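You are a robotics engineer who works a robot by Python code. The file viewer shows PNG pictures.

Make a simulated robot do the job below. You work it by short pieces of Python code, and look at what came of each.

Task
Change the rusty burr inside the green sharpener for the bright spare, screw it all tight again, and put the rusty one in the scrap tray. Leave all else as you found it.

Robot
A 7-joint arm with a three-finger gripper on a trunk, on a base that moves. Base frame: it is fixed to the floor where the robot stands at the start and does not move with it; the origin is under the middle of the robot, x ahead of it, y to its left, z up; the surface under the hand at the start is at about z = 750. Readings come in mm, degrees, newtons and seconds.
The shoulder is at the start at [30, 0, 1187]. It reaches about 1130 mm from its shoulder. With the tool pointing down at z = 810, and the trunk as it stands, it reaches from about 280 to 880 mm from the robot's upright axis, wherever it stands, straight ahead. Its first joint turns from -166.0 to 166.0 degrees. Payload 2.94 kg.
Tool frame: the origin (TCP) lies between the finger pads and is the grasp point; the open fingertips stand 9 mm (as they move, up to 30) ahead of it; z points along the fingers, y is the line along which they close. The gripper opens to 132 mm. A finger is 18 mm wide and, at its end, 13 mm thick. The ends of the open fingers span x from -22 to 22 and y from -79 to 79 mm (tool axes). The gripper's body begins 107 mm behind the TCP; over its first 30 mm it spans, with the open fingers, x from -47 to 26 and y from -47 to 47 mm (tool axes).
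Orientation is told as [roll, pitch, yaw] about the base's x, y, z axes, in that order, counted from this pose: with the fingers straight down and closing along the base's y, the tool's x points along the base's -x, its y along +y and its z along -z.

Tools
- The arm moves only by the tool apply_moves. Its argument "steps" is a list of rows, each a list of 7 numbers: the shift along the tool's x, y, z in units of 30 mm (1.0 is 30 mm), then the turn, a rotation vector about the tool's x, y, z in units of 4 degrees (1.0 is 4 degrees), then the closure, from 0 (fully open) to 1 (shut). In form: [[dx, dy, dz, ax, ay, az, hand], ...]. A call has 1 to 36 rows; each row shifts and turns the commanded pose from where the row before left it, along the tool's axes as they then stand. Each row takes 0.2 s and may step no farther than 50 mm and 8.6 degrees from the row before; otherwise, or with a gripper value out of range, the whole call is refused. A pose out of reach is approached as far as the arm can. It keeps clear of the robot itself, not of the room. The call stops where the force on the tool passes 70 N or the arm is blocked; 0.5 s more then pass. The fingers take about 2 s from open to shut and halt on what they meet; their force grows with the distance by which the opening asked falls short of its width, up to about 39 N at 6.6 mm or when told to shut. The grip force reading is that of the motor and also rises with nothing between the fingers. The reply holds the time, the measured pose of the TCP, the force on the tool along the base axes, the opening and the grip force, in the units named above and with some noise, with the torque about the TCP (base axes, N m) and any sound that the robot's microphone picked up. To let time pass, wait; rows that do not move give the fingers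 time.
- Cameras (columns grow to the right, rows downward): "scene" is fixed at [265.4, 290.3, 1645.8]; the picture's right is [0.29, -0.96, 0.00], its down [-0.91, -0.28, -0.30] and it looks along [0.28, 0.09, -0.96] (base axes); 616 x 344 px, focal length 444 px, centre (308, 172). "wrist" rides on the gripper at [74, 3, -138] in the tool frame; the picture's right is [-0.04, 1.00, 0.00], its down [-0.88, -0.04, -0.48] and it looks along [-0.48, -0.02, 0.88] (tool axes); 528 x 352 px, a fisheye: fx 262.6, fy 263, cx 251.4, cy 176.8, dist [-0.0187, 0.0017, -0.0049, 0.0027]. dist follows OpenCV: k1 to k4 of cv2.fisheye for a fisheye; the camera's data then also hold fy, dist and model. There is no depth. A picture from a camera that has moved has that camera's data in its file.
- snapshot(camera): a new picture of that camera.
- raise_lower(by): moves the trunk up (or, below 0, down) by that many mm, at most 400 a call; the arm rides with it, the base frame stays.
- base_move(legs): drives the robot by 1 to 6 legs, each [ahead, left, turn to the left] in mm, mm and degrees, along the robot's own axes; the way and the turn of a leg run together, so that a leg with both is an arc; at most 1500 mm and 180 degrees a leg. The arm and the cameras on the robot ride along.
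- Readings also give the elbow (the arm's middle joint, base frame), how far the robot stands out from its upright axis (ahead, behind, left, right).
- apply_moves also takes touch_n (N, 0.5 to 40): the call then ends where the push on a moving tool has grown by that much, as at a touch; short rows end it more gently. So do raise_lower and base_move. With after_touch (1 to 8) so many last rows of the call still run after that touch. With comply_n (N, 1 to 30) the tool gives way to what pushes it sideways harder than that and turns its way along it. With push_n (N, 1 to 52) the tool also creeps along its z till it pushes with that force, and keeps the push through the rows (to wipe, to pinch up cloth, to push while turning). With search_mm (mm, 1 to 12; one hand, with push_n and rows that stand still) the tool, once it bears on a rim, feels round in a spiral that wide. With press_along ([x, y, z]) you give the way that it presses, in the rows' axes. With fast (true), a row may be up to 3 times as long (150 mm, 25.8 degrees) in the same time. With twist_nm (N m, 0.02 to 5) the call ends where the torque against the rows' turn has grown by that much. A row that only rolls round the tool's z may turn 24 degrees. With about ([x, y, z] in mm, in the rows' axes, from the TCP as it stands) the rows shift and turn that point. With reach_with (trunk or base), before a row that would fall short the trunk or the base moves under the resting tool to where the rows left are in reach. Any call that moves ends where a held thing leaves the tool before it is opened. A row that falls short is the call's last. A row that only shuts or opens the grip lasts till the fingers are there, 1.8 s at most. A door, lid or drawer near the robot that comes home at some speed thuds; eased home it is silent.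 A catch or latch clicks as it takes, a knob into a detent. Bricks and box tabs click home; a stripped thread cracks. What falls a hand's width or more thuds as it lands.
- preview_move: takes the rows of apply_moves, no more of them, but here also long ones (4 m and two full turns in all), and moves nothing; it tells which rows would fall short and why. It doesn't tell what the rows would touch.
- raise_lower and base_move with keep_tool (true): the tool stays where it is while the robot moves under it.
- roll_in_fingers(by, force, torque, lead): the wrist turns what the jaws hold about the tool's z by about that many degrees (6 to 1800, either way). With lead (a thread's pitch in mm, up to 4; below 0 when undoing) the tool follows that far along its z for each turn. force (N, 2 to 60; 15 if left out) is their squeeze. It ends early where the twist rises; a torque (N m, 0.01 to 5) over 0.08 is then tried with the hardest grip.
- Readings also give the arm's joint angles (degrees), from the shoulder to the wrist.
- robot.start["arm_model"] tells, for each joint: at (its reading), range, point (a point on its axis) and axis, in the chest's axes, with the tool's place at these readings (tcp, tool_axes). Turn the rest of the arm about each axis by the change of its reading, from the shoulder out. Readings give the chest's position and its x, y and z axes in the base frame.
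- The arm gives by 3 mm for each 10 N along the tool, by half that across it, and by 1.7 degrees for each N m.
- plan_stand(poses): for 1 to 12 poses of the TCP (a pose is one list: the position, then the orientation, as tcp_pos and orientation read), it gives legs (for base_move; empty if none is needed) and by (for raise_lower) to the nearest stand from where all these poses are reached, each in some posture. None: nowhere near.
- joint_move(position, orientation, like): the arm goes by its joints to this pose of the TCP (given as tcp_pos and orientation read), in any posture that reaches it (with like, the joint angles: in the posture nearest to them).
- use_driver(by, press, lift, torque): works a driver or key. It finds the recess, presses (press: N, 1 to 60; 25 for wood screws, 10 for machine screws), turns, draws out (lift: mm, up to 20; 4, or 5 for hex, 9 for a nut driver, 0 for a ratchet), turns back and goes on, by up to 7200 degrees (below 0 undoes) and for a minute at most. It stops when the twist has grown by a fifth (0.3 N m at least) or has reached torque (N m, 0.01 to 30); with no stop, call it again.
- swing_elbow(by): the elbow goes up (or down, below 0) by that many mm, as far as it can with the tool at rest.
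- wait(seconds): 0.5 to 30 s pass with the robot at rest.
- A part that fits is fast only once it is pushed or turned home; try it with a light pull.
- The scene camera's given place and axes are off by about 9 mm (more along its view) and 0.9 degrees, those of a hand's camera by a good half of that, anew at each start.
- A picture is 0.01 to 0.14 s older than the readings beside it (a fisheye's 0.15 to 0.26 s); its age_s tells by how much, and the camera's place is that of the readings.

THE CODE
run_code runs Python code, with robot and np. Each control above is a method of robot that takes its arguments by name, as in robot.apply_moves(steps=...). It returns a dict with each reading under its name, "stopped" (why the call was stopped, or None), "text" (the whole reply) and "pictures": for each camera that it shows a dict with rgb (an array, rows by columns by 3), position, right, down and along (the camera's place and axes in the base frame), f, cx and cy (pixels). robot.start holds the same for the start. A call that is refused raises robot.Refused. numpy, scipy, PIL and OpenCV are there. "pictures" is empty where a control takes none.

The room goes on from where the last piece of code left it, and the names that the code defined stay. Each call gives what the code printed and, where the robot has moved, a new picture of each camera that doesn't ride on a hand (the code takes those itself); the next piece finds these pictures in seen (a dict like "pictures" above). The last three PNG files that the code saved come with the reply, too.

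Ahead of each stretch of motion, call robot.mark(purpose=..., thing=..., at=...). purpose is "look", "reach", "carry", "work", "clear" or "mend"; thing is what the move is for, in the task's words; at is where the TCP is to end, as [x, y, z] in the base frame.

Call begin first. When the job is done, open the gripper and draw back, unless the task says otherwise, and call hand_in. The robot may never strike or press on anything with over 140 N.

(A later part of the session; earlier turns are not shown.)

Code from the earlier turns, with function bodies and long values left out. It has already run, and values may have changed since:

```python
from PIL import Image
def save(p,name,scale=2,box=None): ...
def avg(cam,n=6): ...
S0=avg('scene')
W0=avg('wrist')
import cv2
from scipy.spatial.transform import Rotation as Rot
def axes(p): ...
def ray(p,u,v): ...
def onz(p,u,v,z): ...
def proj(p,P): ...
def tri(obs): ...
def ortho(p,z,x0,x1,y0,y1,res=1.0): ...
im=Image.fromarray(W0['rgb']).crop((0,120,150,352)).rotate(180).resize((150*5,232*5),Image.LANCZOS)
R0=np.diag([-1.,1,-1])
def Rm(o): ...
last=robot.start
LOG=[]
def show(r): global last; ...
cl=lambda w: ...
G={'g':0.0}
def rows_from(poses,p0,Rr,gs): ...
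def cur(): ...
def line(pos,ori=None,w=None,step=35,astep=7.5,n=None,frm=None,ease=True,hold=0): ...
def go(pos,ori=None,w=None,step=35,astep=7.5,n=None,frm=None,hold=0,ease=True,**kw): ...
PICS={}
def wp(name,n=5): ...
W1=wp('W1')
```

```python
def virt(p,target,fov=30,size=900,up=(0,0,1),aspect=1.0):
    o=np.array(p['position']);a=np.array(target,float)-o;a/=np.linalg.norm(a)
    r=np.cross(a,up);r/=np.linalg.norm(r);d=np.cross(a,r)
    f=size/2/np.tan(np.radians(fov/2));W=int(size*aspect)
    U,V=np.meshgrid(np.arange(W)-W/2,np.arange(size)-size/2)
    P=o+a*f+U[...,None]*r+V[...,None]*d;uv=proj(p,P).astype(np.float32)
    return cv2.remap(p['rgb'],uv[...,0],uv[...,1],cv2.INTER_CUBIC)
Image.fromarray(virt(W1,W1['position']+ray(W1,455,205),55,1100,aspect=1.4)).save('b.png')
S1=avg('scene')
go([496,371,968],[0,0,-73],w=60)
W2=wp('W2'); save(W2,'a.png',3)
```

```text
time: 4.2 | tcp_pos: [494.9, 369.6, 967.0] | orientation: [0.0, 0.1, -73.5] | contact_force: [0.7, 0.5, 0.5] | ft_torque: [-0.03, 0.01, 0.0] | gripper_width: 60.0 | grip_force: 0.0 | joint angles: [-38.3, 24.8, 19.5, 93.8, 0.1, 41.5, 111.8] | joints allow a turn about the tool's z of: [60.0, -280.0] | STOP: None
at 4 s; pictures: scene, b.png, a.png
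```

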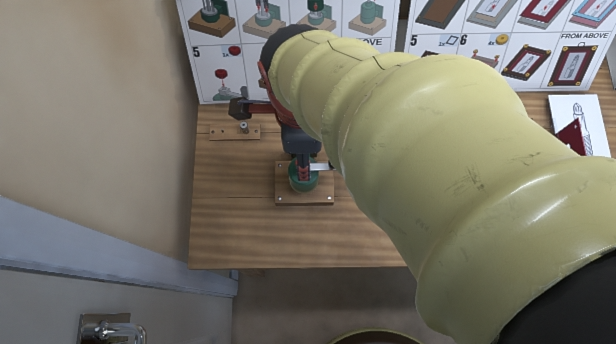

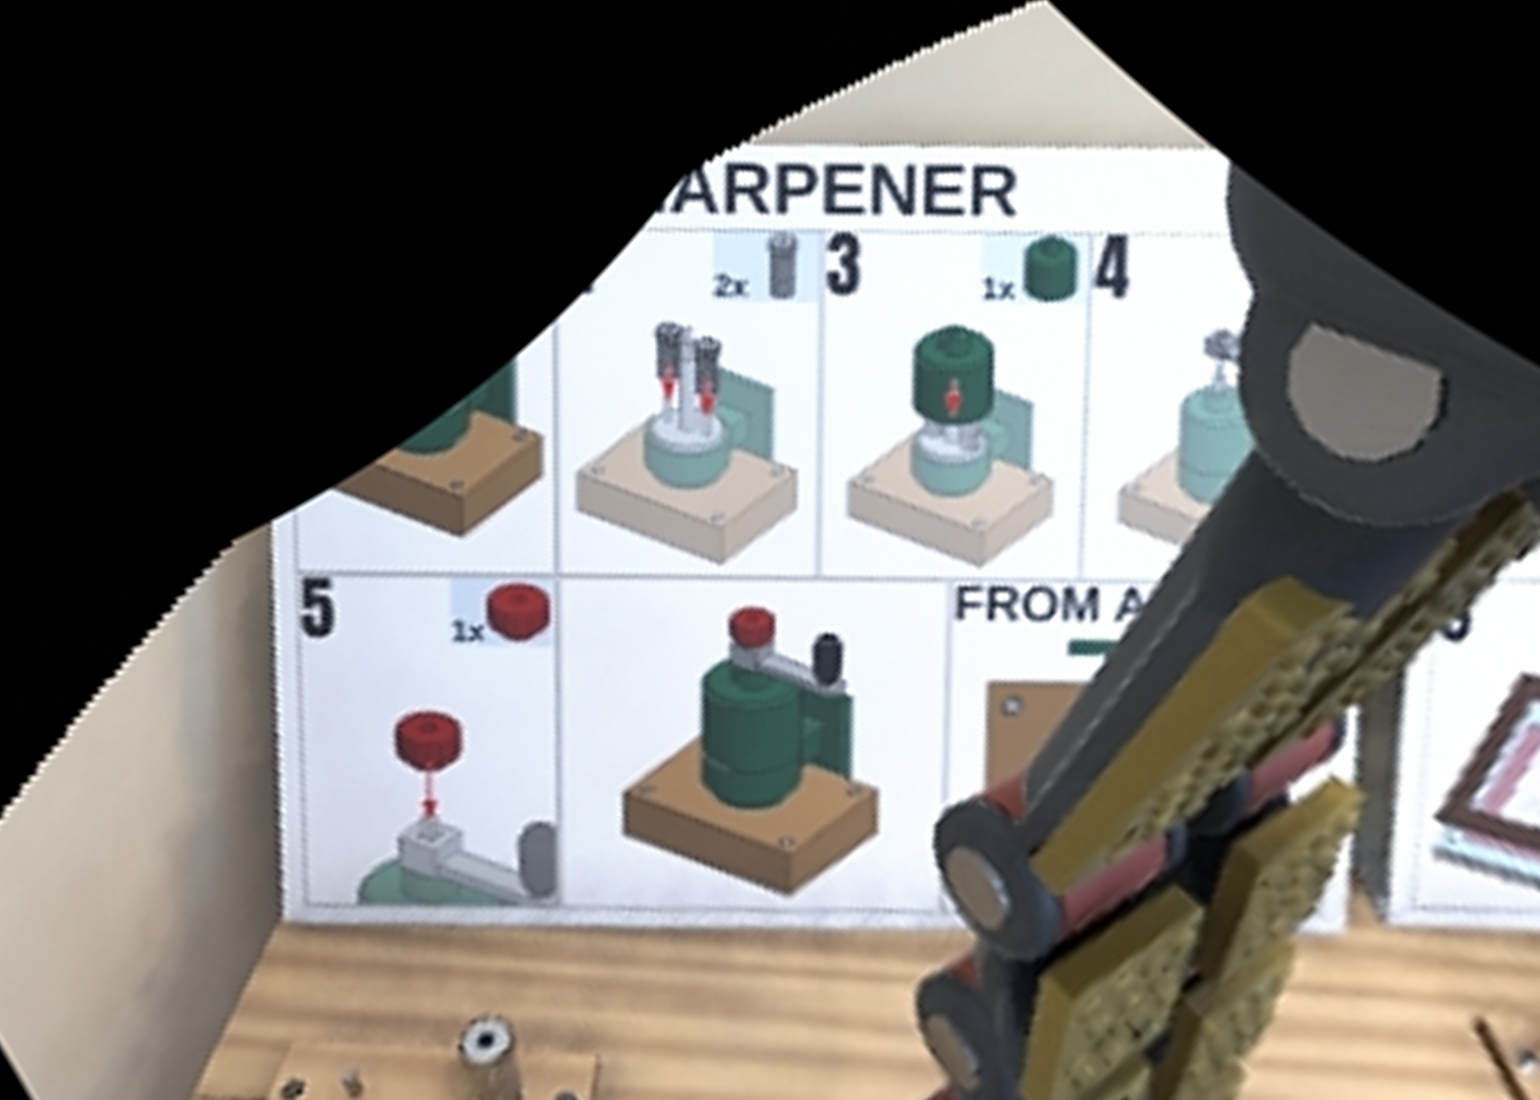

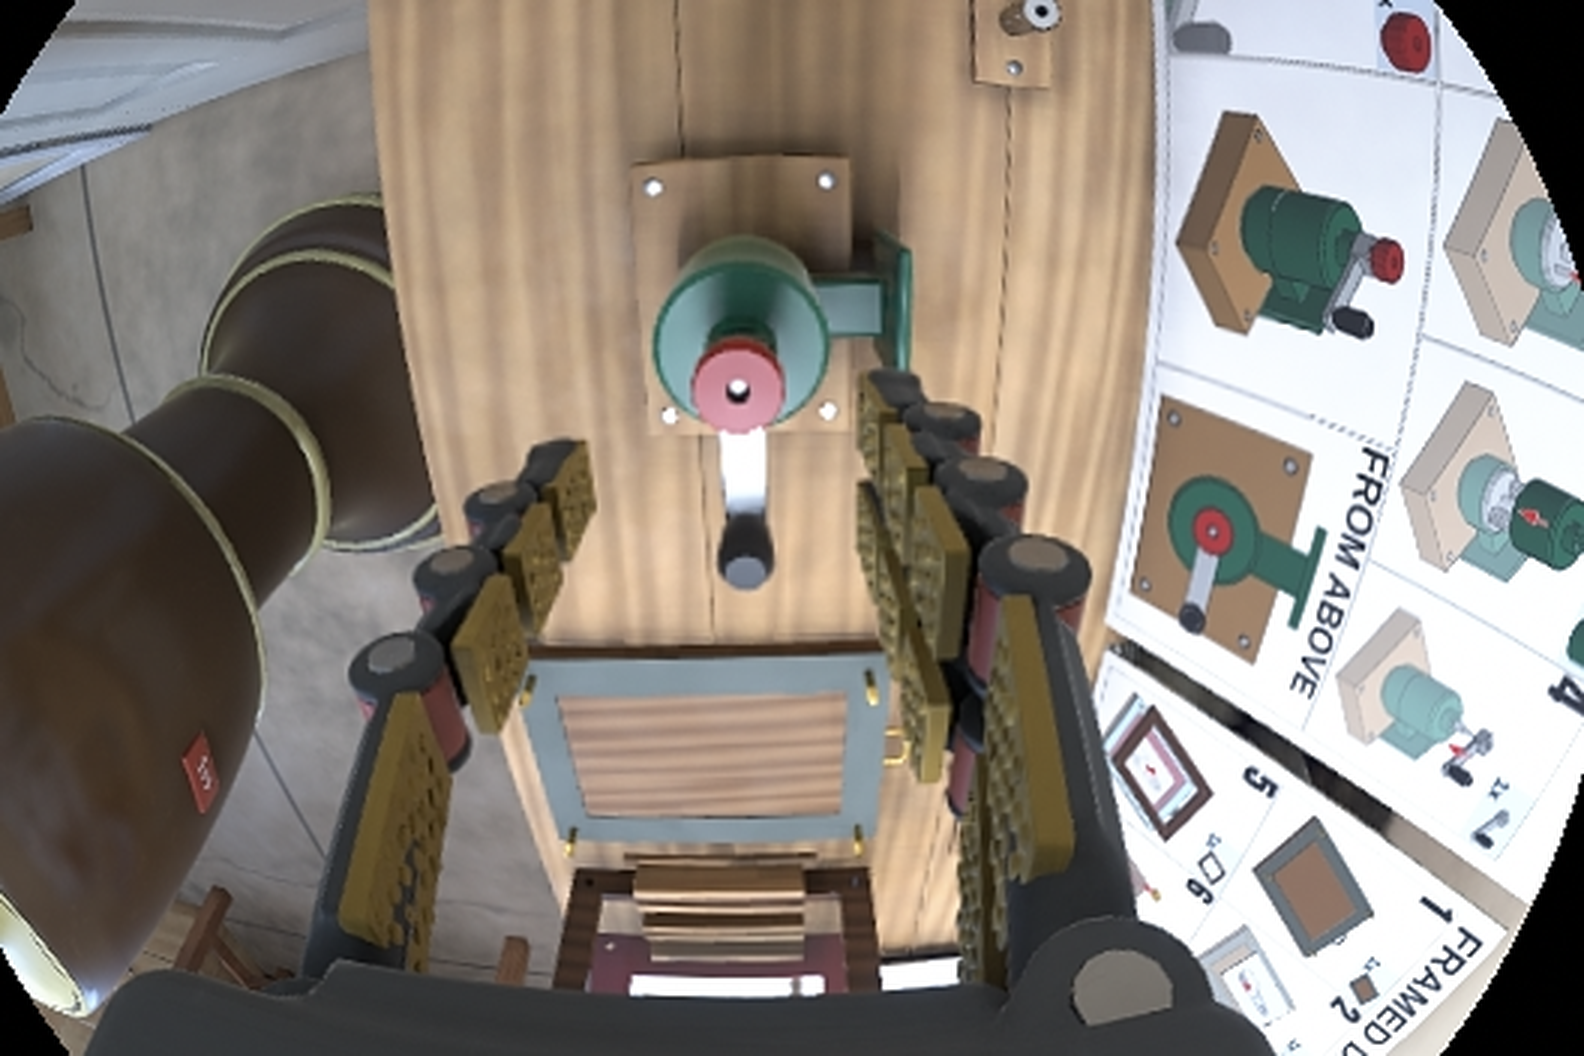

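```python
from PIL import ImageDraw
def montage(items,name,half=8,sc=14,cols=6):
    # items: (label,pic,u,v)
    S=2*half*sc; rows=(len(items)+cols-1)//cols; out=Image.new('RGB',(cols*S,rows*S))
    for i,(lab,p,u,v) in enumerate(items):
        U,V=np.meshgrid((np.arange(S)-S/2)/sc+u,(np.arange(S)-S/2)/sc+v)
        im=Image.fromarray(cv2.remap(p['rgb'],U.astype(np.float32),V.astype(np.float32),cv2.INTER_CUBIC));d=ImageDraw.Draw(im)
        c=S//2; d.line([c-6,c,c+6,c],fill=(0,255,0));d.line([c,c-6,c,c+6],fill=(0,255,0));d.text((3,3),lab,fill=(255,0,255))
        d.rectangle([0,0,S-1,S-1],outline=(0,0,0))
        out.paste(im,((i%cols)*S,(i//cols)*S))
    out.save(name)
t3=lambda u,v:(u/3-.5,v/3-.5)
OBS={'FL':{'W0':t3(1066,304),'W1':t3(846,133),'W2':t3(653,187)},
'FR':{'W0':t3(858,363),'W1':t3(715,323),'W2':t3(670,415)},
'BL':{'W1':t3(978,229),'W2':t3(827,180)},
'BR':{'W0':t3(898,497),'W2':t3(828,411)},
'PL':{'W0':t3(1302,487),'W1':t3(1252,115)},
'PR':{'W1':t3(1156,248),'W2':t3(1015,68)},
'spare':{'W1':t3(1217,227),'W2':t3(1042,11)},
'nut':{'W1':t3(893,348),'W2':t3(739,391)},
'knob':{'W0':t3(923,580),'W1':t3(788,495),'W2':t3(745,572)},
'y1':{'W0':t3(623,747),'W1':t3(802,759)},
'y2':{'W0':t3(566,759),'W1':t3(766,795)},
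'y3':{'W0':t3(514,769),'W1':t3(733,827)},
'y4':{'W0':t3(466,778),'W1':t3(702,856)},
'fc1':{'W0':t3(484,251),'W1':t3(401,448)},
'fc2':{'W0':t3(651,621),'W1':t3(741,637),'W2':t3(886,655)},
}
montage([(k+' '+n,PICS[n],*uv) for k,o in OBS.items() for n,uv in o.items()],'a.png',cols=7)
for k,o in OBS.items(): print(k,tri([(PICS[n],*uv) for n,uv in o.items()]))
rs=[robot.snapshot(camera='wrist') for i in range(4)]
print(rs[0]['text']); print([ (r.get('tcp_pos'),r['pictures']['wrist']['position']) for r in rs])
for n,p in PICS.items():
    R=Rm(p['ori']); print(n,R.T@(p['position']-p['tcp']),(axes(p)@R).round(4).tolist())
save(W2,'b.png',9,(200,40,320,205))
```

```text
FL (array([441.8 , 410.64, 771.91]), [array([ 0.5, -2.4]), array([ 2.4, -0.5]), array([0.9, 3. ])])
FR (array([470.86, 311.39, 771.13]), [array([ 0.5, -2.5]), array([ 2., -1.]), array([1.2, 3.1])])
BL (array([512.27, 432.23, 755.93]), [array([ 0.1, -1.6]), array([0.9, 1.5])])
BR (array([539.95, 332.73, 771.74]), [array([ 1.1, -2. ]), array([1.7, 1.9])])
PL (array([548.4 , 592.97, 759.29]), [array([ 0.4, -0.7]), array([0.2, 0.9])])
PR (array([585.79, 514.48, 728.99]), [array([ 0.1, -0.9]), array([0.5, 0.9])])
spare (array([579.09, 537.06, 768.81]), [array([ 0.1, -1. ]), array([0.6, 1. ])])
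nut (array([491.22, 369.5 , 887.69]), [array([ 0.2, -3. ]), array([1.7, 2.6])])
knob (array([505.87, 317.63, 902.56]), [array([ 0.7, -3.2]), array([ 1.9, -1. ]), array([1.7, 4. ])])
y1 (array([703.65, 173.12, 772.61]), [array([ 0.1, -0.3]), array([0.1, 0.3])])
y2 (array([715.81, 134.21, 771.5 ]), [array([ 0.1, -0.3]), array([0.1, 0.3])])
y3 (array([726.45,  96.51, 771.64]), [array([ 0. , -0.2]), array([0. , 0.2])])
y4 (array([734.84,  60.38, 774.14]), [array([ 0. , -0.1]), array([0. , 0.1])])
fc1 (array([409.88, 141.78, 765.64]), [array([ 0.3, -0.7]), array([0.2, 0.7])])
fc2 (array([613.29, 201.69, 762.8 ]), [array([ 0.8, -2.3]), array([0.3, 0.1]), array([1.2, 1.9])])
taken
[(None, array([ 476.4,  441.9, 1105.8])), (None, array([ 476.4,  441.9, 1105.8])), (None, array([ 476.4,  441.9, 1105.8])), (None, array([ 476.4,  441.9, 1105.8]))]
W0 [  75.97    4.56 -135.64] [[-0.0432, 0.9991, -0.0017], [-0.878, -0.0388, -0.4771], [-0.4767, -0.0191, 0.8788]]
W1 [  74.31   -0.1  -136.83] [[-0.0422, 0.9991, -0.0006], [-0.8786, -0.0374, -0.4762], [-0.4758, -0.0196, 0.8794]]
W2 [  74.82    2.8  -138.67] [[-0.0432, 0.9991, -0.0011], [-0.8783, -0.0385, -0.4766], [-0.4762, -0.0196, 0.8791]]
at 4 s; pictures: a.png, b.png
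```

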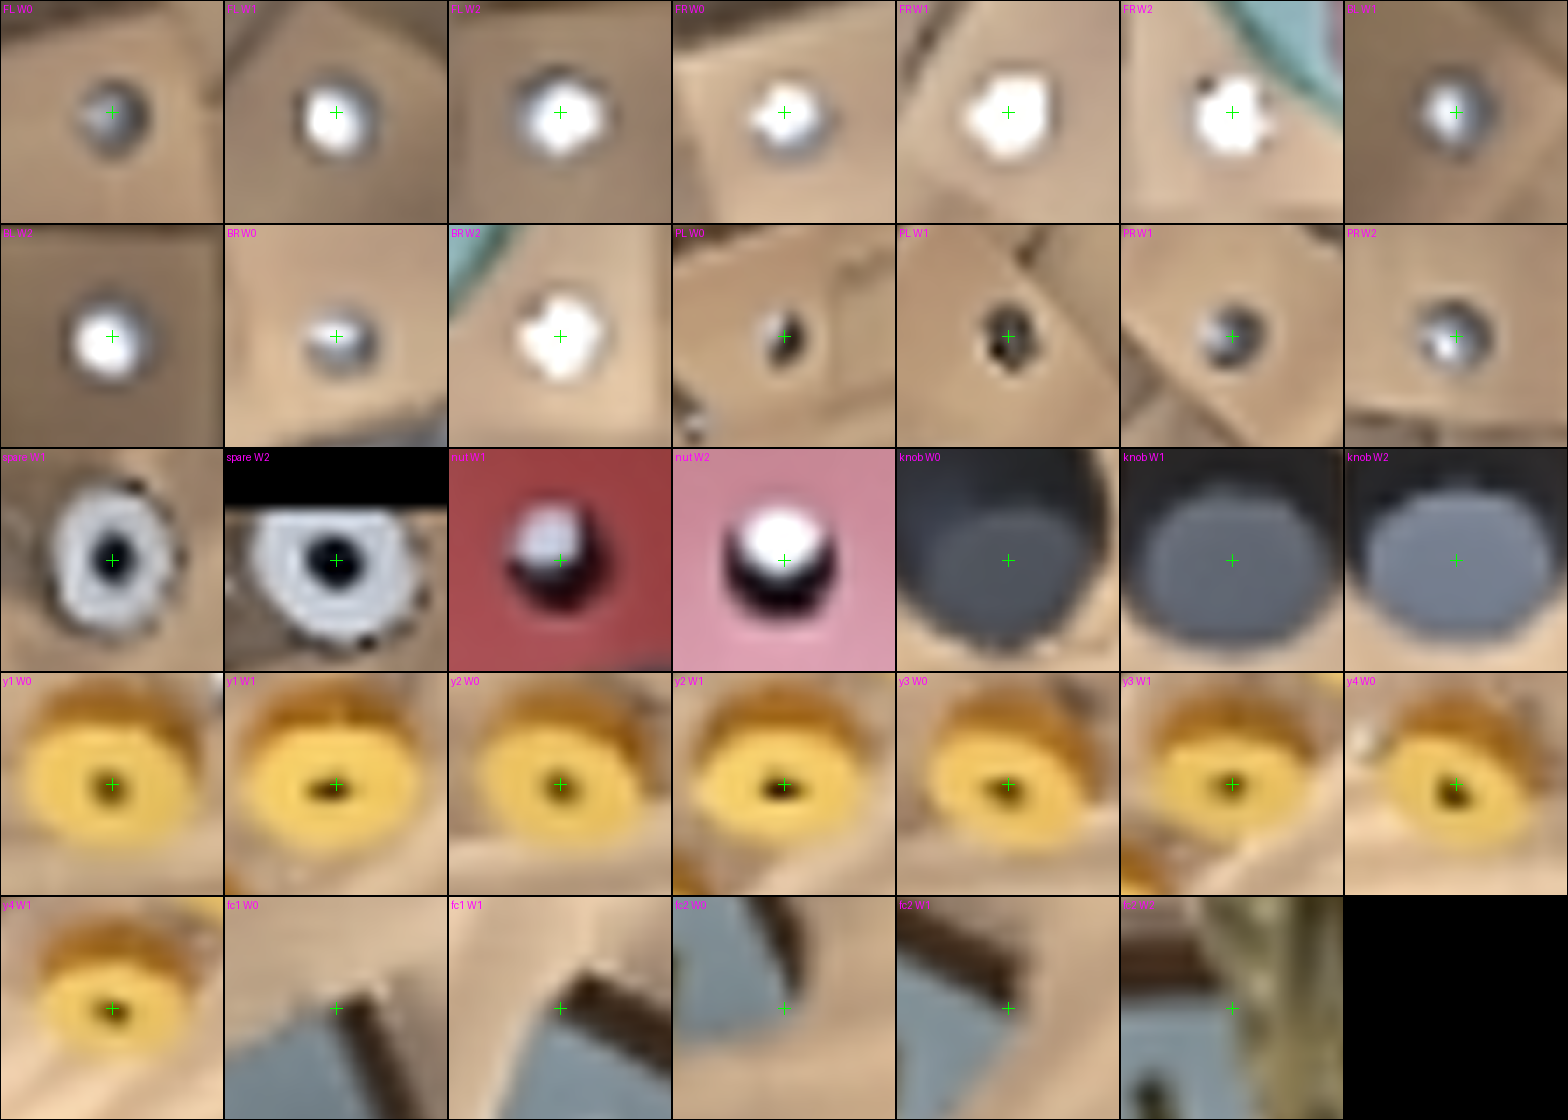

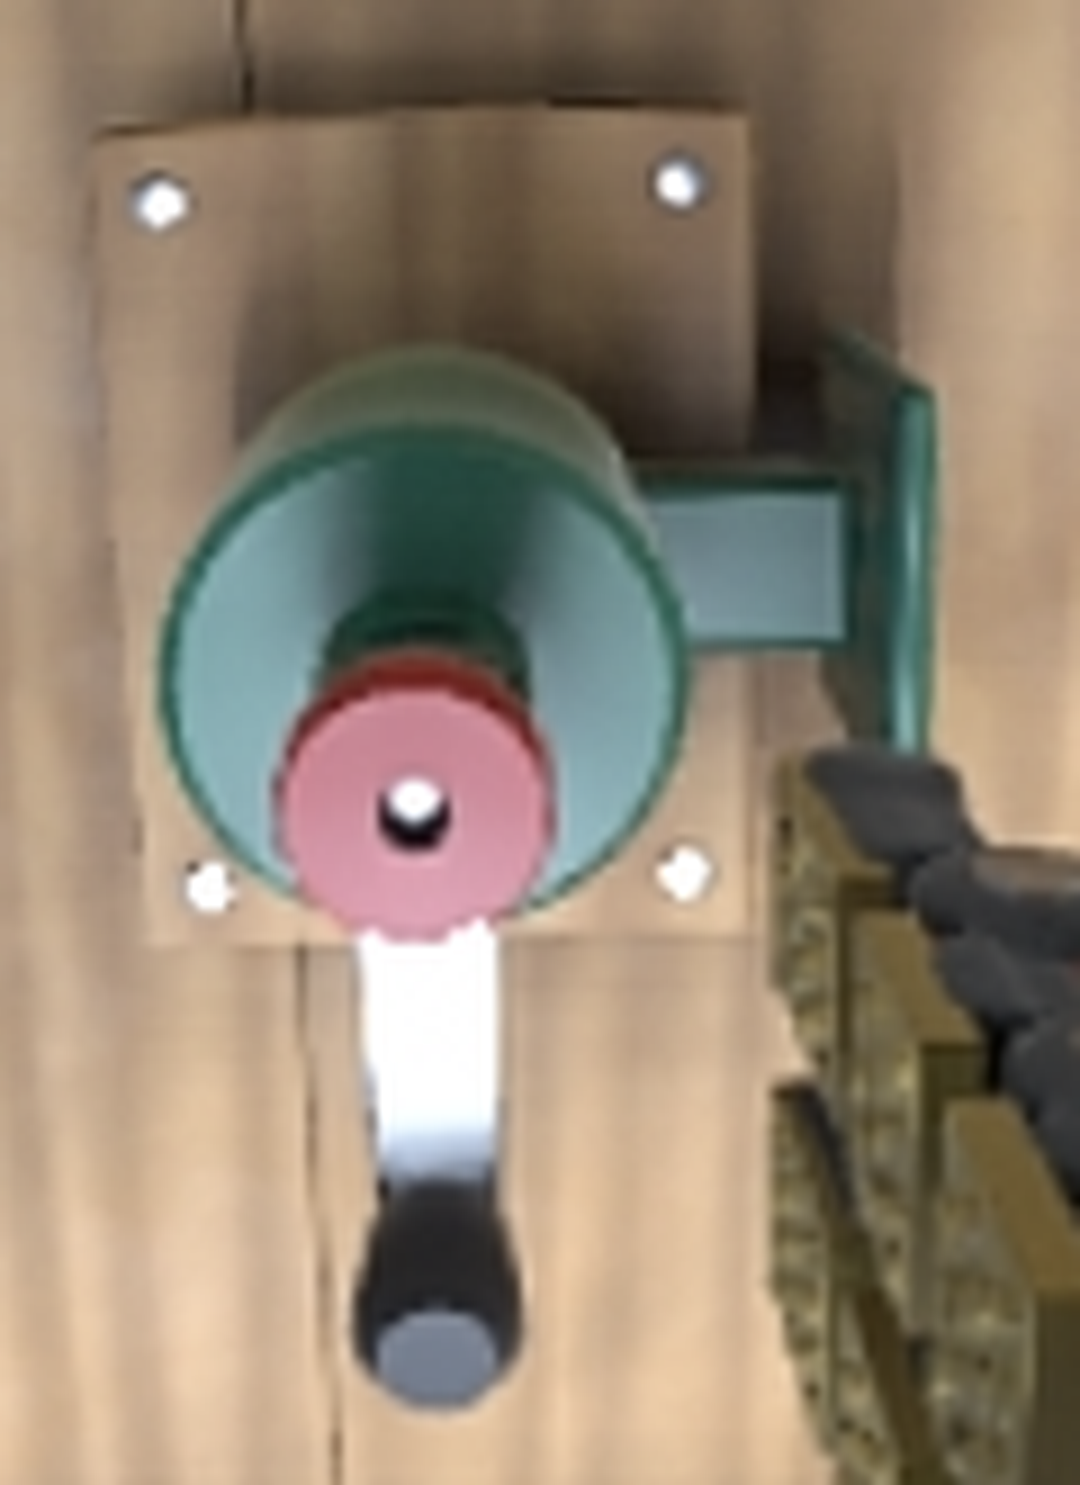

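```python
for i in range(4):
    r=show(robot.wait(seconds=0.5)); p=robot.snapshot(camera='wrist')['pictures']['wrist']
    R=Rm(r['orientation']); print(p['position'],p['along'].tolist(),R.T@(p['position']-r['tcp_pos']), np.abs(p['rgb'].astype(int)-W2['rgb']).mean(), r['robot x, y, heading'],r['chest position'])
    g=lambda a: cv2.cvtColor(a[40:200,190:290],cv2.COLOR_RGB2GRAY).astype(np.float32)
    print(cv2.phaseCorrelate(g(p['rgb']),g(W2['rgb'])))
```

```text
time: 4.7 | tcp_pos: [495.1, 369.4, 967.0] | orientation: [0.1, 0.1, -73.4] | contact_force: [-0.2, 0.3, 0.1] | mean force: [-0.18, 0.21, -0.04] | ft_torque: [0.03, 0.02, 0.0] | gripper_width: 60.0 | grip_force: 0.0 | joint angles: [-38.3, 24.8, 19.5, 93.8, 0.2, 41.4, 111.6] | STOP: None
[ 476.4  441.5 1105.9] [0.1171, -0.4596, -0.8804] [  74.68    2.92 -138.76] 9.702786027892563 [-3.0, -2.3, 0.1] [5.0, 5.9, 1185.8]
((-0.2900035815123019, -0.3428494752200919), 1.0595008342266083)
time: 5.2 | tcp_pos: [495.0, 369.3, 967.1] | orientation: [0.1, 0.1, -73.4] | contact_force: [1.1, -0.1, -0.2] | mean force: [0.37, 0.09, -0.08] | ft_torque: [0.03, -0.02, -0.01] | gripper_width: 60.0 | grip_force: 0.1 | joint angles: [-38.3, 24.8, 19.5, 93.8, 0.2, 41.4, 111.6] | STOP: None
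[ 476.3  441.4 1106. ] [0.1173, -0.4595, -0.8804] [  74.68    2.92 -138.76] 11.924005681818182 [-3.0, -2.3, 0.1] [5.0, 5.9, 1185.8]
((-0.23636670611638522, -0.4949582068790903), 1.0662179304361343)
time: 5.7 | tcp_pos: [495.0, 369.3, 967.1] | orientation: [0.1, 0.1, -73.4] | contact_force: [0.2, 0.0, -0.3] | mean force: [0.08, -0.11, -0.2] | ft_torque: [-0.04, 0.01, -0.01] | gripper_width: 60.0 | grip_force: 0.1 | joint angles: [-38.3, 24.8, 19.5, 93.8, 0.2, 41.4, 111.6] | STOP: None
[ 476.3  441.4 1106. ] [0.1172, -0.4596, -0.8804] [  74.68    2.92 -138.76] 9.774235608930212 [-3.0, -2.3, 0.1] [5.0, 5.9, 1185.8]
((-0.25542894590542886, -0.43501079808201837), 1.0731643698215485)
time: 6.2 | tcp_pos: [495.0, 369.3, 967.0] | orientation: [0.1, 0.1, -73.4] | contact_force: [0.8, 1.4, 0.5] | mean force: [-0.31, -0.16, 0.35] | ft_torque: [0.03, 0.02, -0.01] | gripper_width: 60.0 | grip_force: 0.0 | joint angles: [-38.3, 24.8, 19.5, 93.8, 0.2, 41.4, 111.6] | STOP: None
[ 476.3  441.4 1105.9] [0.1172, -0.4596, -0.8804] [  74.68    2.92 -138.76] 8.504315168732782 [-3.0, -2.3, 0.1] [5.0, 5.9, 1185.8]
((-0.26351292887947153, -0.4345126907249153), 1.068283994436264)
at 6 s; pictures: scene
```

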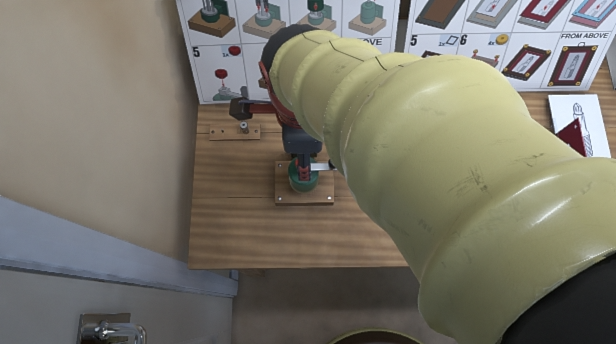

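```python
from scipy.optimize import least_squares
def adj(k,n,du,dv): u,v=OBS[k][n]; OBS[k][n]=(u+du/14,v+dv/14)
for a in [('FL','W0',1,6),('FL','W1',1,4),('FL','W2',1,2),('FR','W0',4,9),('FR','W1',0,4),('FR','W2',-1,2),('BL','W1',3,0),('BL','W2',0,0),('BR','W0',5,7),('PL','W1',0,2),('PR','W1',0,2),('spare','W2',0,2),('nut','W1',-2,-2),('nut','W2',-4,3),('knob','W0',-2,12),('knob','W1',2,6),('knob','W2',2,6),('y1','W0',-2,4),('y1','W1',-6,4),('y2','W0',1,4),('y2','W1',-3,3),('y3','W0',-1,6),('y3','W1',0,1),('y4','W0',-1,9),('y4','W1',0,3),('fc1','W0',-3,-5),('fc1','W1',-6,-5),('fc2','W0',8,0),('fc2','W1',8,5)]: adj(*a)
del OBS['fc2']['W2']
C0=np.array([74.,3,-138]); A0=axes(W2)@Rm(W2['ori'])
def campic(p,he,dp=np.zeros(6),mode='tcp'):
    q=dict(p); R=Rot.from_rotvec(np.radians(dp[3:])).as_matrix()@Rm(p['ori'])
    A=A0@Rot.from_rotvec(np.radians(he[3:6])).as_matrix().T
    if mode=='tcp': q['position']=p['tcp']+dp[:3]+R@(C0+he[:3])
    else: q['position']=p['position']+dp[:3]+R@he[:3]
    M=A@R.T; q['right'],q['down'],q['along']=M; return q
def BA(mode='tcp',sp=0.3,sa=0.05,spx=0.3,extra=None,verbose=True,X0=None):
    names=sorted({n for o in OBS.values() for n in o}); keys=list(OBS)
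    X=[(X0[k] if X0 and k in X0 else tri([(PICS[n],*uv) for n,uv in OBS[k].items()])[0]) for k in keys]
    x0=np.concatenate([np.zeros(6+6*len(names)),np.ravel(X)])
    def unpack(x):
        he=x[:6];dp={n:x[6+6*i:12+6*i] for i,n in enumerate(names)};P=dict(zip(keys,x[6+6*len(names):].reshape(-1,3)));return he,dp,P
    def f(x):
        he,dp,P=unpack(x); res=[]
        for n in names:
            c=campic(PICS[n],he,dp[n],mode); ks=[k for k in keys if n in OBS[k]]
            res.append(((proj(c,np.array([P[k] for k in ks]))-np.array([OBS[k][n] for k in ks]))/spx).ravel())
        res+= [he[:3]/3,he[3:]/0.4]+[np.r_[d[:3]/sp,d[3:]/sa] for d in dp.values()]
        if extra: res.append(np.array(extra(P)))
        return np.concatenate(res)
    s=least_squares(f,x0,loss='soft_l1',f_scale=2.); he,dp,P=unpack(s.x)
    sd=np.sqrt(np.diag(np.linalg.pinv(s.jac.T@s.jac))); hs,_,Ps=unpack(sd)
    print(mode,'cost',round(s.cost,1),'he',he,'sd',hs)
    if verbose:
        for n in names: print(' ',n,dp[n])
        for k in keys:
            if not k.startswith('_'): print(' ',k,P[k],Ps[k])
    return he,dp,P
def ex(P):
    z=[P[k][2] for k in('FL','FR','BL','BR')]; c=np.mean([P[k] for k in('FL','FR','BL','BR')],0)
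    return [*( (np.array(z)-np.mean(z))/0.2),(P['PL'][2]-P['PR'][2])/0.3,*[(P['y%d'%i][2]-P['y1'][2])/.3 for i in(2,3,4)]]
for m in('tcp','cam'): he,dp,P=BA(m,extra=ex); print(np.mean([P[k] for k in('FL','FR','BL','BR')],0))
```

```text
tcp cost 20.3 he [ 3.3   8.41  0.03  0.36 -0.01 -0.37] sd [2.53 1.51 3.   0.14 0.29 0.42]
  W0 [-0.04  0.06 -0.13  0.    0.02 -0.02]
  W1 [-0.04 -0.11 -0.07 -0.01 -0.02 -0.05]
  W2 [0.09 0.04 0.21 0.   0.02 0.09]
  FL [444.79 417.47 767.34] [2.05 2.25 6.73]
  FR [475.01 317.07 767.34] [1.34 0.89 6.73]
  BL [514.83 438.66 767.36] [1.37 2.49 6.73]
  BR [544.38 338.35 767.39] [0.73 0.96 6.73]
  PL [555.55 613.77 741.22] [2.77 6.58 8.79]
  PR [585.23 518.22 741.22] [2.32 4.31 8.79]
  spare [578.57 539.83 780.26] [2.45 4.71 8.11]
  nut [495.45 377.97 894.04] [1.18 1.38 4.89]
  knob [511.38 324.52 900.19] [0.83 0.72 4.62]
  y1 [719.9  174.29 758.87] [3.29 2.41 7.65]
  y2 [732.09 134.54 758.87] [3.53 2.98 7.65]
  y3 [744.    95.02 758.85] [3.78 3.57 7.65]
  y4 [756.2   55.   758.88] [4.04 4.16 7.65]
  fc1 [411.93 137.92 747.67] [2.54 3.05 7.71]
  fc2 [627.3  203.8  748.94] [2.08 1.78 7.68]
[494.75 377.89 767.35]
cam cost 26.8 he [-0.53  7.81  0.06  0.22 -0.04  0.13] sd [2.42 1.43 3.   0.14 0.3  0.4 ]
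  W0 [ 0.01 -0.28 -0.02 -0.05  0.   -0.03]
  W1 [ 0.11  1.22 -0.17  0.14 -0.03 -0.03]
  W2 [-0.12 -0.33  0.19 -0.05  0.03  0.07]
  FL [446.08 414.42 774.47] [2.02 2.3  6.85]
  FR [474.71 316.09 774.49] [1.36 0.92 6.85]
  BL [514.74 434.62 774.48] [1.33 2.55 6.85]
  BR [542.83 336.24 774.53] [0.8  1.03 6.86]
  PL [557.06 607.04 746.76] [2.7  6.76 9.05]
  PR [585.27 512.61 746.77] [2.35 4.42 9.05]
  spare [579.05 534.17 784.59] [2.46 4.78 8.25]
  nut [495.25 374.74 896.56] [1.16 1.42 4.88]
  knob [510.   322.65 904.34] [0.84 0.77 4.65]
  y1 [711.81 175.15 766.65] [3.45 2.47 7.85]
  y2 [723.25 136.42 766.65] [3.67 3.06 7.86]
  y3 [734.43  97.93 766.62] [3.91 3.66 7.86]
  y4 [745.87  58.96 766.66] [4.15 4.27 7.86]
  fc1 [411.75 142.74 755.92] [2.55 3.08 7.83]
  fc2 [621.79 204.76 757.18] [2.16 1.84 7.84]
[494.59 375.34 774.49]
at 6 s; pictures: none, as the robot has not moved
```

```python
def zoom(p,box,sc=10,name=None,grid=10,pts=None,curves=None,gamma=1.0):
    u0,v0,u1,v1=box;W=int((u1-u0)*sc);H=int((v1-v0)*sc)
    U,V=np.meshgrid(np.arange(W)/sc+u0,np.arange(H)/sc+v0)
    a=cv2.remap(p['rgb'],U.astype(np.float32),V.astype(np.float32),cv2.INTER_CUBIC)
    if gamma!=1: a=(255*(a/255.)**gamma).astype(np.uint8)
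    im=Image.fromarray(a);d=ImageDraw.Draw(im)
    if grid:
        for u in range(int(np.ceil(u0/grid))*grid,int(u1),grid):
            d.text(((u-u0)*sc+2,0),str(u),fill=(255,0,255))
            for v in range(int(np.ceil(v0/grid))*grid,int(v1),grid):
                x,y=(u-u0)*sc,(v-v0)*sc; d.line([x-2,y,x+2,y],fill=(255,0,255));d.line([x,y-2,x,y+2],fill=(255,0,255))
        for v in range(int(np.ceil(v0/grid))*grid,int(v1),grid): d.text((0,(v-v0)*sc+2),str(v),fill=(255,0,255))
    for q in (pts if pts is not None else []):
        x,y=(q[0]-u0)*sc,(q[1]-v0)*sc; d.line([x-6,y,x+6,y],fill=(0,255,0));d.line([x,y-6,x,y+6],fill=(0,255,0))
    cols=[(255,255,0),(0,255,255),(255,120,0),(0,0,255),(255,0,0)]
    for i,c in enumerate(curves or []): d.line([((q[0]-u0)*sc,(q[1]-v0)*sc) for q in c],fill=cols[i%5])
    if name: im.save(name)
    return im
def toolcam(he):
    q=dict(W2);q['position']=C0+he[:3];q['right'],q['down'],q['along']=A0@Rot.from_rotvec(np.radians(he[3:6])).as_matrix().T;return q
def tips(w,z): return np.array([[9,-w/2,z],[-9,-w/2,z],[22,w/2,z],[4,w/2,z],[-4,w/2,z],[-22,w/2,z]])
zoom(W2,(160,110,330,220),9,'a.png',pts=proj(toolcam(np.zeros(6)),tips(60,27)))
zoom(W1,(160,110,330,220),9,'b.png',pts=proj(toolcam(np.zeros(6)),tips(75.3,25)))
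zoom(W0,(110,120,390,230),6,'c.png',pts=proj(toolcam(np.zeros(6)),tips(132,9)))
```

```text
at 6 s; pictures: a.png, b.png, c.png
```

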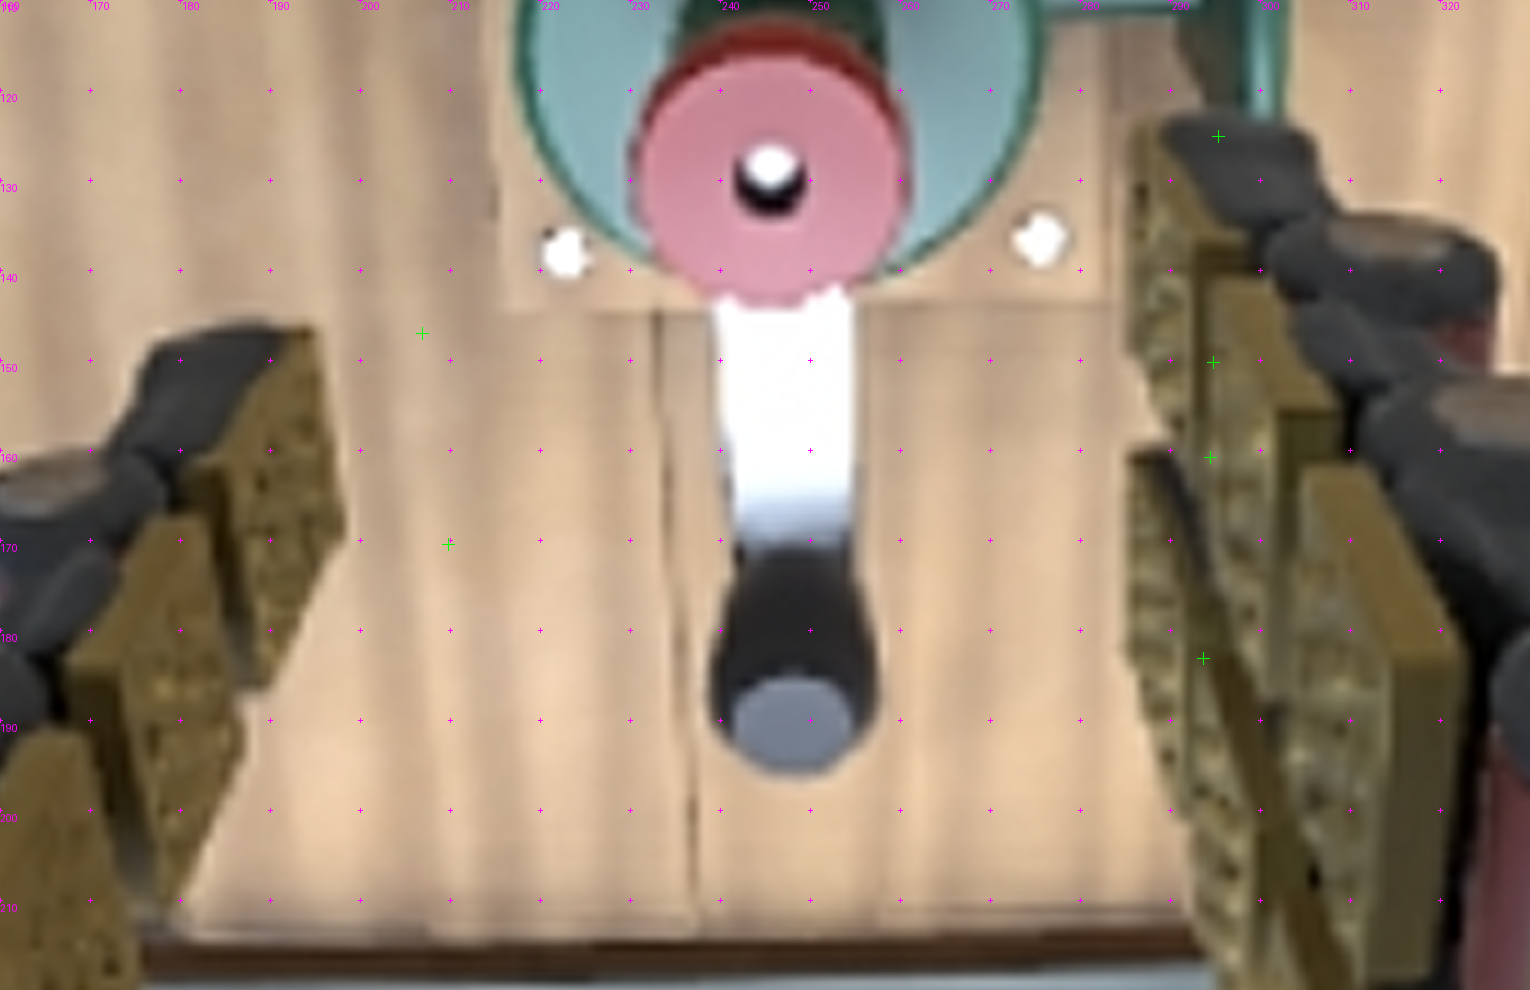

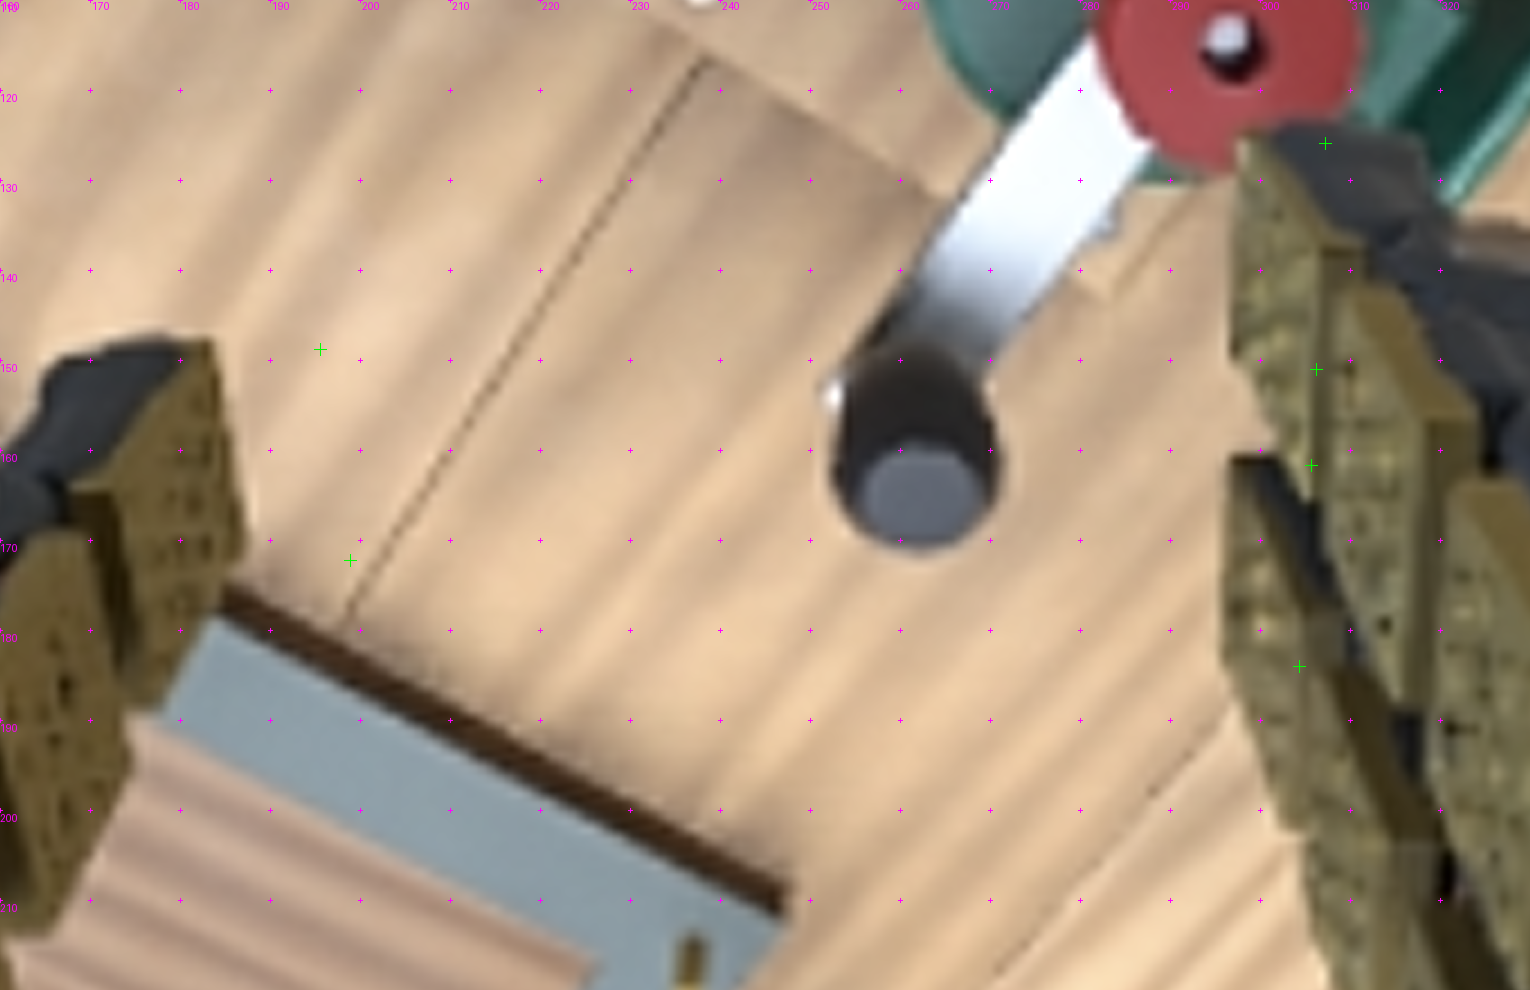

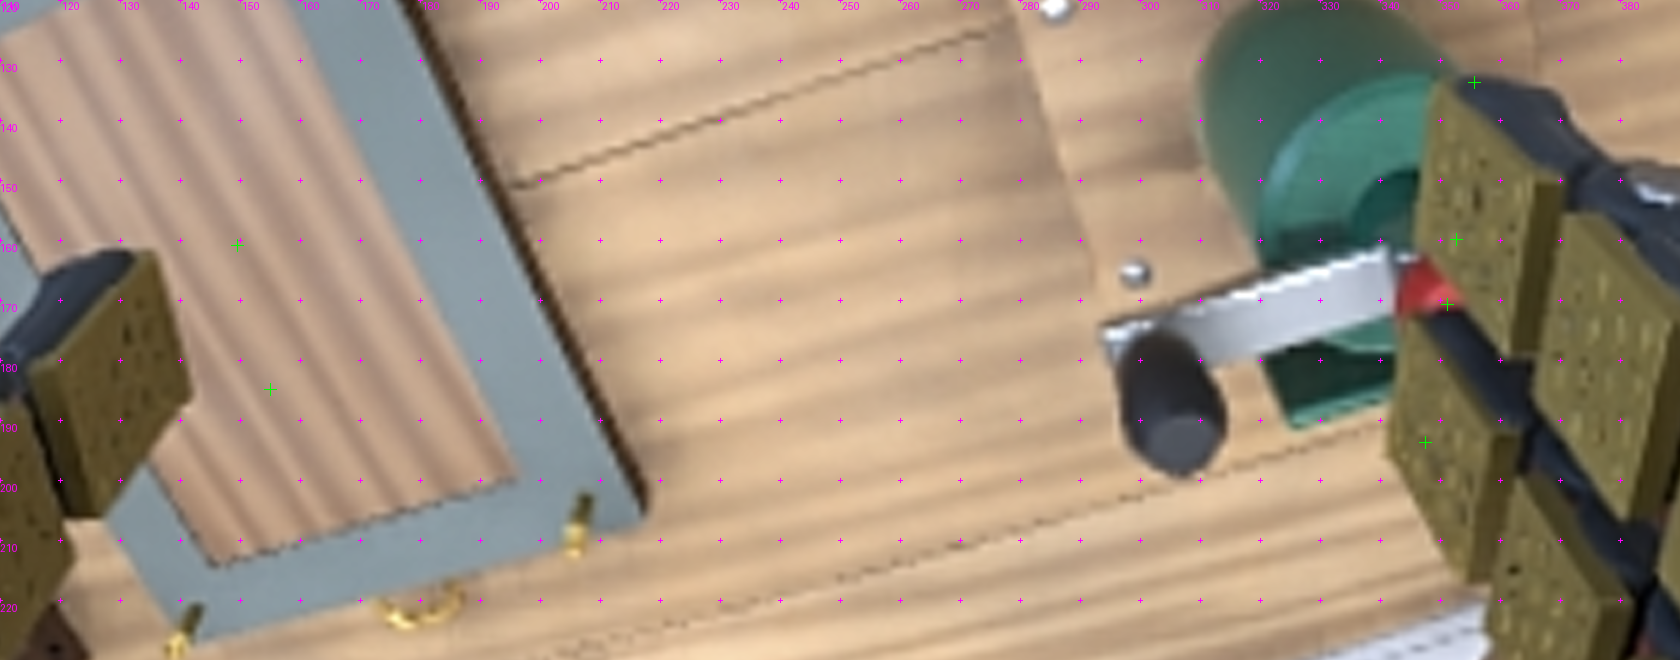

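```python
FT={'W2':(60,[(194.7,146.3),(198.2,169.7),(285.9,123.3),(285.3,149.2),(285.3,160.2),(284.6,183)]),
'W1':(75.3,[(183.6,147.6),(187.2,171.6),(297.6,124.3),(296.7,149.7),(296.6,160.7),(295.6,183.5)]),
'W0':(132,[(135.5,161.5),(142,186),(349.3,134),(345.7,160),None,(340.7,195.3)])}
def finger_res(he,zs):
    res=[]
    for (n,(w,uv)),z in zip(FT.items(),zs):
        pr=proj(toolcam(he),tips(w,z))
        res+=[(a-b)/0.6 for a,b in zip(pr,uv) if b is not None]
        if w==132: res.append([(z-9)/0.5])
    return np.concatenate(res)
s=least_squares(lambda x:np.r_[finger_res(x[:6],x[6:]),x[:3]/4,x[3:6]/.5],np.r_[np.zeros(6),27,25,9]);print(s.x,s.cost,s.fun)
def BA(mode='tcp',sp=0.3,sa=0.05,spx=0.3,extra=None,verbose=True,X0=None):
    names=sorted({n for o in OBS.values() for n in o}); keys=list(OBS); nf=len(FT)
    X=[(X0[k] if X0 and k in X0 else tri([(PICS[n],*uv) for n,uv in OBS[k].items()])[0]) for k in keys]
    x0=np.concatenate([np.zeros(6+6*len(names)),np.ravel(X),np.full(nf,25.)])
    def unpack(x):
        he=x[:6];dp={n:x[6+6*i:12+6*i] for i,n in enumerate(names)};P=dict(zip(keys,x[6+6*len(names):-nf].reshape(-1,3)));return he,dp,P
    def f(x):
        he,dp,P=unpack(x); res=[]
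        for n in names:
            c=campic(PICS[n],he,dp[n],mode); ks=[k for k in keys if n in OBS[k]]
            res.append(((proj(c,np.array([P[k] for k in ks]))-np.array([OBS[k][n] for k in ks]))/spx).ravel())
        res+= [he[:3]/4,he[3:]/0.5]+[np.r_[d[:3]/sp,d[3:]/sa] for d in dp.values()]+[finger_res(he,x[-nf:])]
        if extra: res.append(np.array(extra(P)))
        return np.concatenate(res)
    s=least_squares(f,x0,loss='soft_l1',f_scale=2.); he,dp,P=unpack(s.x)
    sd=np.sqrt(np.diag(np.linalg.pinv(s.jac.T@s.jac))); hs,_,Ps=unpack(sd)
    print(mode,'cost',round(s.cost,1),'he',he,'sd',hs,'tips',s.x[-nf:])
    if verbose:
        for n in names: print(' ',n,dp[n])
        for k in keys:
            if not k.startswith('_'): print(' ',k,P[k],Ps[k])
    return he,dp,P
for m in('cam','tcp'): he,dp,P=BA(m,extra=ex); print(np.mean([P[k] for k in('FL','FR','BL','BR')],0))
```

```text
[-1.68  5.63  6.16 -0.41 -0.38 -0.31 28.48 26.99  8.9 ] 5.983323157788253 [ 0.6  -0.36  0.33  0.58 -0.42  0.28  0.02  0.13 -0.33 -0.11 -0.12  0.13
  0.02 -0.02  0.37 -0.19  0.31 -0.57  0.44  0.23 -0.12  0.04 -0.29  0.35
  0.2   0.03 -0.28 -0.03 -0.52 -1.5   0.15  0.64 -0.11  0.51 -0.19 -0.42
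  1.41  1.54 -0.81 -0.76 -0.62]
cam cost 31.1 he [-1.99  7.92  6.27  0.25 -0.3  -0.  ] sd [0.82 0.47 0.72 0.13 0.31 0.13] tips [28.5  27.01  8.92]
  W0 [ 0.09 -0.29 -0.   -0.05 -0.01 -0.03]
  W1 [-0.01  1.2  -0.18  0.16 -0.01 -0.03]
  W2 [-0.09 -0.31  0.18 -0.05  0.03  0.07]
  FL [447.7  412.08 774.64] [0.72 0.95 2.6 ]
  FR [476.04 315.55 774.66] [0.62 0.6  2.6 ]
  BL [515.08 432.08 774.66] [0.58 1.05 2.61]
  BR [542.95 335.5  774.72] [0.66 0.66 2.61]
  PL [555.61 600.13 749.26] [1.58 3.98 5.31]
  PR [583.49 508.17 749.26] [1.59 2.31 5.31]
  spare [577.46 529.49 785.65] [1.64 2.43 4.83]
  nut [495.98 373.58 893.92] [0.43 0.5  1.48]
  knob [510.62 322.29 901.65] [0.41 0.42 1.22]
  y1 [709.49 177.52 767.96] [2.28 1.44 4.17]
  y2 [720.92 139.41 767.95] [2.35 1.7  4.17]
  y3 [732.09 101.52 767.93] [2.43 1.97 4.17]
  y4 [743.53  63.14 767.97] [2.5  2.24 4.18]
  fc1 [414.6  145.19 756.75] [1.1  1.79 3.96]
  fc2 [621.   206.39 758.2 ] [1.77 1.25 4.06]
[495.44 373.8  774.67]
tcp cost 31.4 he [-2.4   7.53  6.01  0.18 -0.12 -0.2 ] sd [0.78 0.45 0.71 0.13 0.29 0.13] tips [28.68 27.16  8.92]
  W0 [-0.19  0.23 -0.17 -0.    0.01 -0.01]
  W1 [-0.33 -0.07 -0.22 -0.01  0.   -0.05]
  W2 [ 0.77 -0.14  0.46 -0.   -0.    0.1 ]
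  FL [448.86 412.5  774.44] [0.74 0.89 2.41]
  FR [477.66 315.69 774.43] [0.61 0.57 2.41]
  BL [516.36 432.7  774.46] [0.6  0.99 2.42]
  BR [544.56 335.94 774.49] [0.66 0.62 2.42]
  PL [555.57 600.31 751.49] [1.57 3.85 5.08]
  PR [583.78 508.59 751.49] [1.55 2.21 5.07]
  spare [577.28 529.25 789.03] [1.63 2.32 4.62]
  nut [497.12 374.29 896.29] [0.51 0.42 1.48]
  knob [512.53 322.53 901.96] [0.49 0.38 1.2 ]
  y1 [713.64 177.21 766.03] [2.15 1.37 4.07]
  y2 [725.24 138.85 766.03] [2.22 1.62 4.07]
  y3 [736.57 100.73 766.01] [2.29 1.89 4.08]
  y4 [748.16  62.13 766.05] [2.36 2.14 4.08]
  fc1 [416.45 142.95 754.25] [1.04 1.72 3.9 ]
  fc2 [624.41 205.97 756.29] [1.69 1.2  3.98]
[496.86 374.21 774.45]
at 6 s; pictures: none, as the robot has not moved
```

```python
HE=he.copy()
def cp(n): return campic(PICS[n],HE,dp.get(n,np.zeros(6)))
def circ(c,r,z,n=60): t=np.linspace(0,2*np.pi,n); return np.stack([c[0]+r*np.cos(t),c[1]+r*np.sin(t),np.full(n,z)],-1)
AX=np.array([497.0,374.2])
TH=np.degrees(np.arctan2(*((P['FR']+P['BR']-P['FL']-P['BL'])[1::-1]))); print(TH, np.degrees(np.arctan2(*((P['knob']-P['nut'])[1::-1]))), np.linalg.norm((P['knob']-P['nut'])[:2]))
eR=np.array([np.cos(np.radians(TH)),np.sin(np.radians(TH))]); eB=np.array([-eR[1],eR[0]])
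def T(r,b,z): return np.array([*(AX+r*eR+b*eB),z])
def rect(r0,r1,b0,b1,z): return np.array([T(r0,b0,z),T(r1,b0,z),T(r1,b1,z),T(r0,b1,z),T(r0,b0,z)])
mod=[circ(AX,13,896),circ(AX,13,884),circ(AX,29,852),circ(AX,29,774),rect(9,60,-7,7,874),circ(AX,11,855)]
zoom(W0,(280,105,370,205),10,'a.png',curves=[proj(cp('W0'),m) for m in mod])
zoom(W1,(240,60,350,180),9,'b.png',curves=[proj(cp('W1'),m) for m in mod])
Image.fromarray(np.hstack([virt(W2,W2['position']+ray(W2,435,80),22,800),virt(W1,W1['position']+ray(W1,445,95),17,800)])).save('c.png')
```

```text
-73.59404521949683 -73.42058320995336 54.00587890110561
at 6 s; pictures: a.png, b.png, c.png
```

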